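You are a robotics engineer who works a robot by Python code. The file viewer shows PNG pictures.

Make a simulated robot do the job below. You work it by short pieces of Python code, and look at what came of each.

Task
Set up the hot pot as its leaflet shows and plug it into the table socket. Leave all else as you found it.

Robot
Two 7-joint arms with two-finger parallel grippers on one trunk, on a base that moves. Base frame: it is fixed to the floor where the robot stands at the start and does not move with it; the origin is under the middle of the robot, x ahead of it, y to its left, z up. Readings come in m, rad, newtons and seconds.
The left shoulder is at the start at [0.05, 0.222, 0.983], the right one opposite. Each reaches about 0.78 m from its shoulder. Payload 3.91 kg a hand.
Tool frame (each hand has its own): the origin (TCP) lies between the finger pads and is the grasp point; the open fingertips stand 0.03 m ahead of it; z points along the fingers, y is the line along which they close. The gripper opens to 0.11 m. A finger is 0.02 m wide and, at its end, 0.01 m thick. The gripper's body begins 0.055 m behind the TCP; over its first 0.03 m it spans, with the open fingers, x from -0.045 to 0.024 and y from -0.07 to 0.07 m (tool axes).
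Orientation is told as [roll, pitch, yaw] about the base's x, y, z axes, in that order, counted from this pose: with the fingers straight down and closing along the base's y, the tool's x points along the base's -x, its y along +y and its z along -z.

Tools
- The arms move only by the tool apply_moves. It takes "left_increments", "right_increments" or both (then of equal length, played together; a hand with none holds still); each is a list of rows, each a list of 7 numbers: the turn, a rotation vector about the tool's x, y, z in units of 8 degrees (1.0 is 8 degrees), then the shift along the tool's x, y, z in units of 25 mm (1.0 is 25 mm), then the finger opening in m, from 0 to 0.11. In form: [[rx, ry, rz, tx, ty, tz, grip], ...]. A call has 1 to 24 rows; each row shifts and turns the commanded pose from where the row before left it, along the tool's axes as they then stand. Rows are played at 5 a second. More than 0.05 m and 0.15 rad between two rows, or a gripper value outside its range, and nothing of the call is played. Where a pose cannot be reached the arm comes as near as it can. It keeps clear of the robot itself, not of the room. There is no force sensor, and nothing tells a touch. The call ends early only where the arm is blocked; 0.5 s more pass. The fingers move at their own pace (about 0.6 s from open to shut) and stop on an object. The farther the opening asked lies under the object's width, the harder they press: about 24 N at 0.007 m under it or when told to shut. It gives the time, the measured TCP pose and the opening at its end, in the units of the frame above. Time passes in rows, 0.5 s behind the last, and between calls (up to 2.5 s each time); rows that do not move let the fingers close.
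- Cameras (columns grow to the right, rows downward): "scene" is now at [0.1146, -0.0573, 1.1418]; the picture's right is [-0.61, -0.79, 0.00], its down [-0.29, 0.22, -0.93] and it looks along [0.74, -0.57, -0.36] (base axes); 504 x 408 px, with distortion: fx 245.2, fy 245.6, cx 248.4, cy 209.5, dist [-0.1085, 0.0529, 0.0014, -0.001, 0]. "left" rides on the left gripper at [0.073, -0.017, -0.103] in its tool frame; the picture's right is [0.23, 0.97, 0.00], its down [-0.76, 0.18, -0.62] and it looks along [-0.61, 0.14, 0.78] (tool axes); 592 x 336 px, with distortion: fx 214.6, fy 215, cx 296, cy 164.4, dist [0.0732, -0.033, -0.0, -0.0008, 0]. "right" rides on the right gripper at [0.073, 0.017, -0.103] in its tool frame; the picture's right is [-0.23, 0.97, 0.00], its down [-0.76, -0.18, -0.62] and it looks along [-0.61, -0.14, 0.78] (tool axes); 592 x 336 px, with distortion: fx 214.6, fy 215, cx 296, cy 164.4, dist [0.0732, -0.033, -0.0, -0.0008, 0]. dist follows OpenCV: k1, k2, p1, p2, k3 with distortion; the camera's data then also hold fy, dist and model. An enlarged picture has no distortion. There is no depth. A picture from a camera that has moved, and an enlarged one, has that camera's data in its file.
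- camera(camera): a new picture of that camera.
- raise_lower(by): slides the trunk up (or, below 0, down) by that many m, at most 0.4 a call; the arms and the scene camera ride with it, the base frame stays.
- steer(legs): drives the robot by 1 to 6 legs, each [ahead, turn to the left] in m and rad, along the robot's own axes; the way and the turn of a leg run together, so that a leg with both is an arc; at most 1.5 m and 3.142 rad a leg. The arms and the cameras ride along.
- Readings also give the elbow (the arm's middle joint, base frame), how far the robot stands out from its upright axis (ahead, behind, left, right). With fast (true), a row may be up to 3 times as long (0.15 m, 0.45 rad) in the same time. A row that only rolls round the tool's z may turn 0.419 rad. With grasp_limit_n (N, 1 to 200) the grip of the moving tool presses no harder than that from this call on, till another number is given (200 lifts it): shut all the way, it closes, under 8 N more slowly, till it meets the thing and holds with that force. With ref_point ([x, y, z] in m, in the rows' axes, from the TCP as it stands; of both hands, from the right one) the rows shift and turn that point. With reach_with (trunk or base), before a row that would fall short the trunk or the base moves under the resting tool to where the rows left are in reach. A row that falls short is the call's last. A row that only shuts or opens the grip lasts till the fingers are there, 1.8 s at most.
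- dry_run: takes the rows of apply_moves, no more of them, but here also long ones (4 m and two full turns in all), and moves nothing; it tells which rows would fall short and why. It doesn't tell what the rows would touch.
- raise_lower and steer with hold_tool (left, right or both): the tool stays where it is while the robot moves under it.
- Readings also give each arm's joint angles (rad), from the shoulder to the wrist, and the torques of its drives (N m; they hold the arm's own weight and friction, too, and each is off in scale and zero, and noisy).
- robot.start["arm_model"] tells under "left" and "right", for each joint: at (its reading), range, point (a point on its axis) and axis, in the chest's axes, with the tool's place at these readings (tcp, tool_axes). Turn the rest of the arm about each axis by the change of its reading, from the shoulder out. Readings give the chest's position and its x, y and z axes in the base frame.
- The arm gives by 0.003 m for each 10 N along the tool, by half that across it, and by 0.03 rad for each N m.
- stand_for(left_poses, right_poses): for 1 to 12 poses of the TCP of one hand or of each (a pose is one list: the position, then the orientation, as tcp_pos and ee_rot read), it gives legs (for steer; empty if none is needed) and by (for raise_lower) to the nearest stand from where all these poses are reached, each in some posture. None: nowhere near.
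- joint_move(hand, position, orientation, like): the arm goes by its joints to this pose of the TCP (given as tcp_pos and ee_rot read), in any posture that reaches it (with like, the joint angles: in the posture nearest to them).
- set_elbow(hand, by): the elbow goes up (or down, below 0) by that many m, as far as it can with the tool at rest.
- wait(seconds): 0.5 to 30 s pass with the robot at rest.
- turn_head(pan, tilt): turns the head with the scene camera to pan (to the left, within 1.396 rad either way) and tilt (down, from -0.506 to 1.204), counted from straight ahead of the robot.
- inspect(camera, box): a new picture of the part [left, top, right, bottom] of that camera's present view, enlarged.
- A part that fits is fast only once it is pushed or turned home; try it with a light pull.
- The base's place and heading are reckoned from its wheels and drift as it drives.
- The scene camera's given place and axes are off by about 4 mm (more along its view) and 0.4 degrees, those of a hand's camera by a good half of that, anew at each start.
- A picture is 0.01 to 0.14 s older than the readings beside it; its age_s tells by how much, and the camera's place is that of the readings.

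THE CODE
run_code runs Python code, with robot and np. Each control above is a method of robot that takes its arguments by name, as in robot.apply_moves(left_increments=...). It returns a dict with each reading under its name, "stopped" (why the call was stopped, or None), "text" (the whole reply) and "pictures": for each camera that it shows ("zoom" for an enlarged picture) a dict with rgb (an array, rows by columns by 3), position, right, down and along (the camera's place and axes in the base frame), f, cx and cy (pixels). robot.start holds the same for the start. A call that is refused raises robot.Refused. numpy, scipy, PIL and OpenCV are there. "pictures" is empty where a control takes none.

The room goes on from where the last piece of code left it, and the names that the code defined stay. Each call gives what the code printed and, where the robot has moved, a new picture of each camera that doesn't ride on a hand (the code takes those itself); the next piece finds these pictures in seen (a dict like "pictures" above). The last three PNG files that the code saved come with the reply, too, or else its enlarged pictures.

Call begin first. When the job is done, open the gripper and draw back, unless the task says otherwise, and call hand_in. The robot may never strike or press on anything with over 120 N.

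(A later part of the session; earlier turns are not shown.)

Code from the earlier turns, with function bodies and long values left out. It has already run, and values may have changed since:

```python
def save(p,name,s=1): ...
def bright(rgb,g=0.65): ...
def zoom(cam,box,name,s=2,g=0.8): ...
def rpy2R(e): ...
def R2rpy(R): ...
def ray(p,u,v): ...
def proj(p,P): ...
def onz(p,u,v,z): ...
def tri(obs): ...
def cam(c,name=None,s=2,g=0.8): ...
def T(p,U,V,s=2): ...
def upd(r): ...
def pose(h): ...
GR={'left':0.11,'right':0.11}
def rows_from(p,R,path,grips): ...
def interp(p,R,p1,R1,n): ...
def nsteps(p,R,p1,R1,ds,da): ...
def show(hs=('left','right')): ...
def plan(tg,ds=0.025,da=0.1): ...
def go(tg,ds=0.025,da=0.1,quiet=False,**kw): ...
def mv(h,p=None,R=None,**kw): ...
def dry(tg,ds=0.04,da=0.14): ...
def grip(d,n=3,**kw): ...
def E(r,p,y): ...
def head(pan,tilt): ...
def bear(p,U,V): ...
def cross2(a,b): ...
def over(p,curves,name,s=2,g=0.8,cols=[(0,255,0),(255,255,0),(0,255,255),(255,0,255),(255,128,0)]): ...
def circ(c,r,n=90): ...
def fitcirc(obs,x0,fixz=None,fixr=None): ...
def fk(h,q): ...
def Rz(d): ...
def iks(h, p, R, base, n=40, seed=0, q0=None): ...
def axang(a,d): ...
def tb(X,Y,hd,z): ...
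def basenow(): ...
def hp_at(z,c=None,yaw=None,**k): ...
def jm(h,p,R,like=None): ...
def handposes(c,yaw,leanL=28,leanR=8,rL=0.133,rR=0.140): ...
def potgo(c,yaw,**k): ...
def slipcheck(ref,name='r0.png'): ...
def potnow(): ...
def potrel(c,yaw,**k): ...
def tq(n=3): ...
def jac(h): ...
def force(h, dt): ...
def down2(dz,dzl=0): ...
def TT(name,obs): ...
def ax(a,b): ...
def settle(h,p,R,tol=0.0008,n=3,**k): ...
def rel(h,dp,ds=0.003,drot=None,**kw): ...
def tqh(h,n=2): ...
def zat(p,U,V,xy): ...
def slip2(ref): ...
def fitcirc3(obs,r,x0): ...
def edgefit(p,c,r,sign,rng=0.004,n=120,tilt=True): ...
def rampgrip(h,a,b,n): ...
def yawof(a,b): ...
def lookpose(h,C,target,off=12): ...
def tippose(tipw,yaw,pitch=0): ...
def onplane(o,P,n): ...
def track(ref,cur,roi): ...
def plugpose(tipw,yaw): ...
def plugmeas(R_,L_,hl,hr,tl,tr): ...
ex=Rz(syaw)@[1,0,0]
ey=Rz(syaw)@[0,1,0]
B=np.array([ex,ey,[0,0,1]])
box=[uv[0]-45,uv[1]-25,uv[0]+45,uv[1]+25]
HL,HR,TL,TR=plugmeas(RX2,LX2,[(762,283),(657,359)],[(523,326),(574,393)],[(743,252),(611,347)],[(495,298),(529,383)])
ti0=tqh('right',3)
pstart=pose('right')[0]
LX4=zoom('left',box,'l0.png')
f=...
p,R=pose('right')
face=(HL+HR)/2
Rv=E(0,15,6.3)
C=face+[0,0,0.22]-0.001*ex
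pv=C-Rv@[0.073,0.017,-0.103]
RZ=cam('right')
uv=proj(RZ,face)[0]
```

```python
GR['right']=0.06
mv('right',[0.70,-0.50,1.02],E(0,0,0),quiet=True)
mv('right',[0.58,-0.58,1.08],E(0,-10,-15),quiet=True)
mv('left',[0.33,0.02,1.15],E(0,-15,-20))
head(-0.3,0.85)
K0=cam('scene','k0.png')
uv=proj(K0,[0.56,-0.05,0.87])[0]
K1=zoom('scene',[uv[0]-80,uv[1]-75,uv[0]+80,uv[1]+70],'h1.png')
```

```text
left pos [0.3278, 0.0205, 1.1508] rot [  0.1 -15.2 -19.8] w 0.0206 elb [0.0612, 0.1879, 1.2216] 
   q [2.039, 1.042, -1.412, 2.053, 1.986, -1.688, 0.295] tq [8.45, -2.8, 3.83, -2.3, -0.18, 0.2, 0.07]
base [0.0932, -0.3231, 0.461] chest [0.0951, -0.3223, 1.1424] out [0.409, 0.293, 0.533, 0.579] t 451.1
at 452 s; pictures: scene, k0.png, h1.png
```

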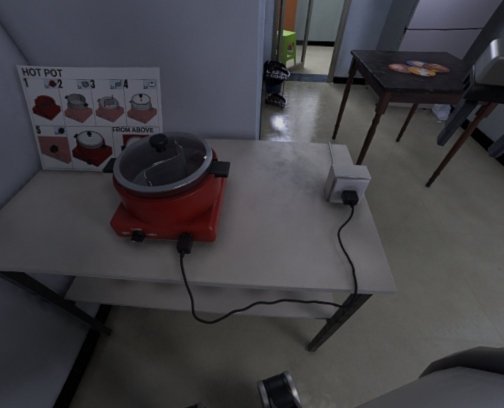

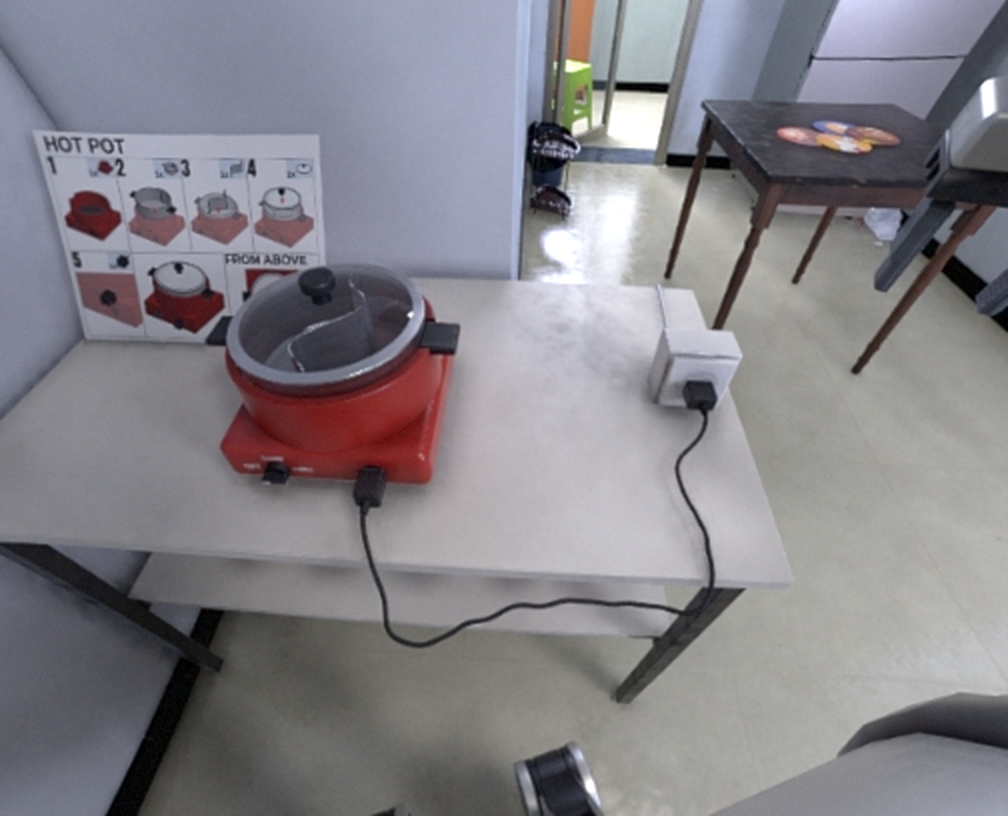

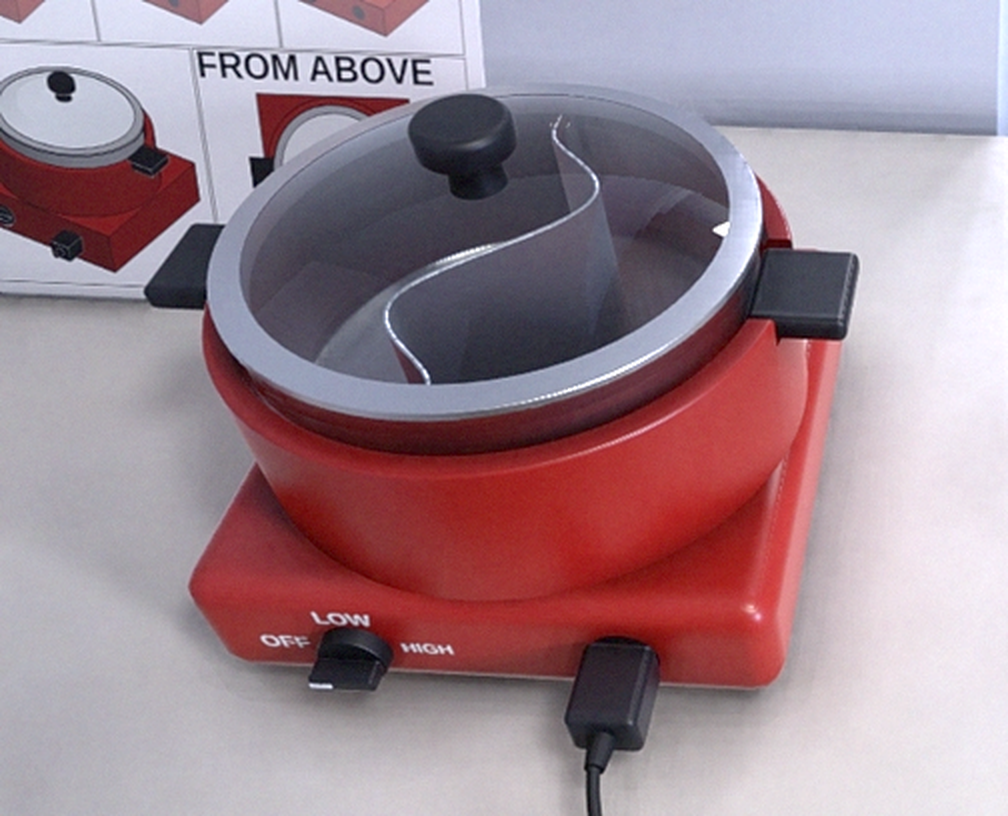

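```python
grip({'left':0.11,'right':0.11},n=4)
upd(robot.wait(seconds=5))
K2=zoom('scene',[uv[0]-80,uv[1]-75,uv[0]+80,uv[1]+70],'h1.png')
print('connector',track(K1,K2,(275,315,335,380)),'base',track(K1,K2,(120,295,235,350)),'lid knob',track(K1,K2,(200,40,265,105)))
K3=zoom('scene',[315,160,385,230],'h2.png')
head(1.1,0.62); K4=cam('scene','k0.png')
head(-0.1,0.8); show()
```

```text
{'left': 0.1099, 'right': 0.1095} None
connector (0, 0, 1.0) base (0, 0, 1.0) lid knob (0, 0, 1.0)
left pos [0.328, 0.0202, 1.1506] rot [  0.1 -14.8 -19.9] w 0.1099 elb [0.0628, 0.186, 1.2212] 
   q [2.039, 1.038, -1.414, 2.051, 1.986, -1.691, 0.293] tq [8.13, -2.33, 3.84, -2.17, -0.13, 0.28, 0.05]
right pos [0.5805, -0.5779, 1.0765] rot [ -0.1  -9.9 -15.1] w 0.1095 elb [0.3707, -0.7637, 1.142] 
   q [1.991, 1.634, -1.534, 2.044, -1.546, 1.918, -2.025] tq [4.38, -3.96, 5.03, -0.63, -0.1, -0.04, -0.03]
base [0.0932, -0.323, 0.461] chest [0.0951, -0.3223, 1.1424] out [0.421, 0.293, 0.533, 0.579] t 462.5
at 462 s; pictures: scene, h1.png, h2.png, k0.png
```

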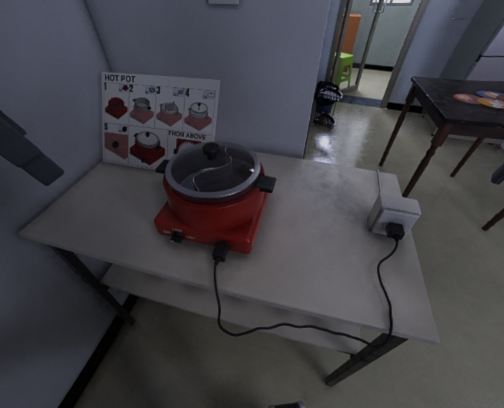

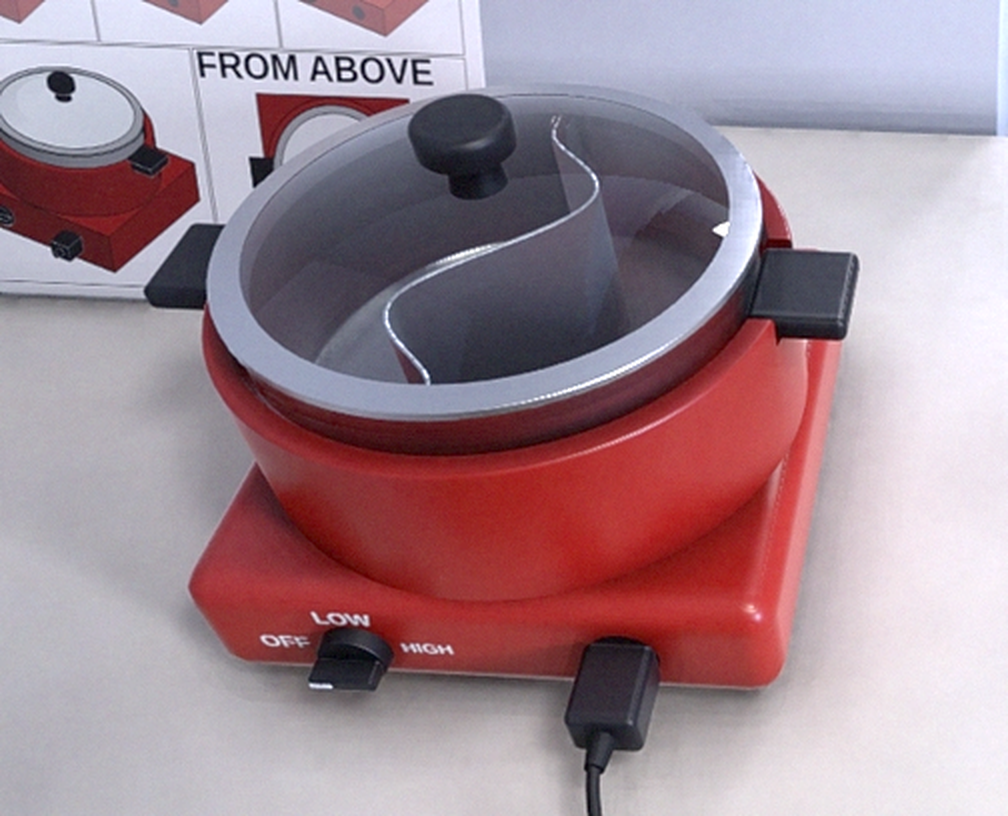

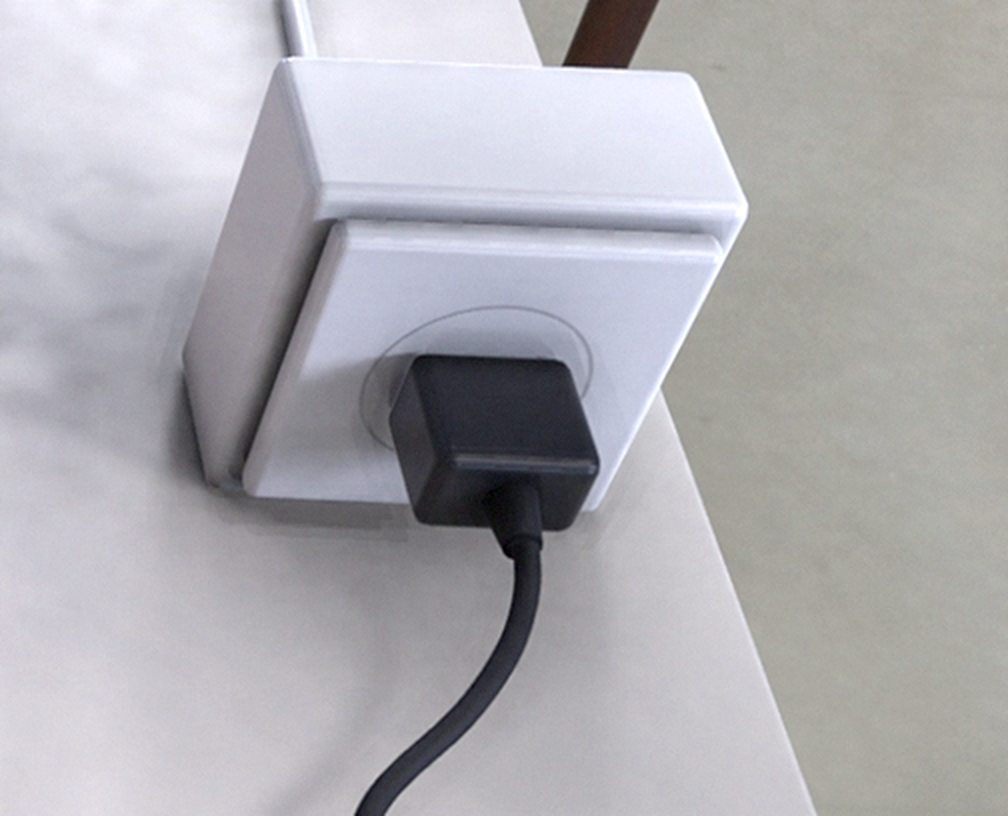

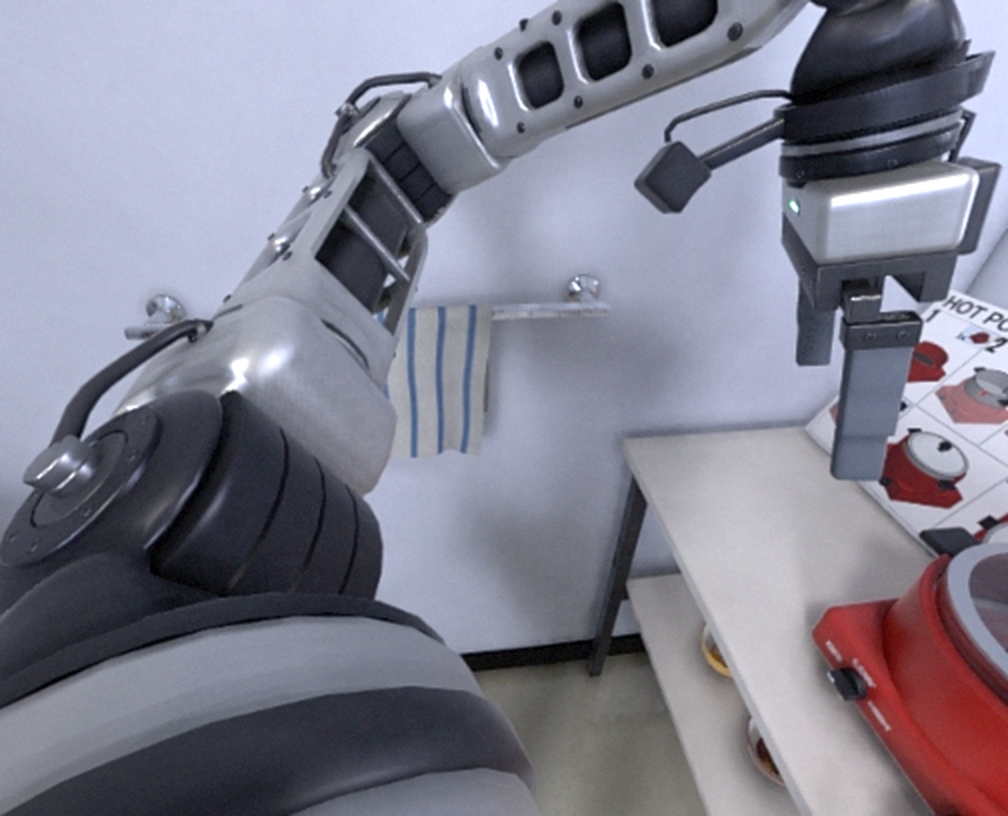

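Request:
hand_in()

```text
Handed in.
```

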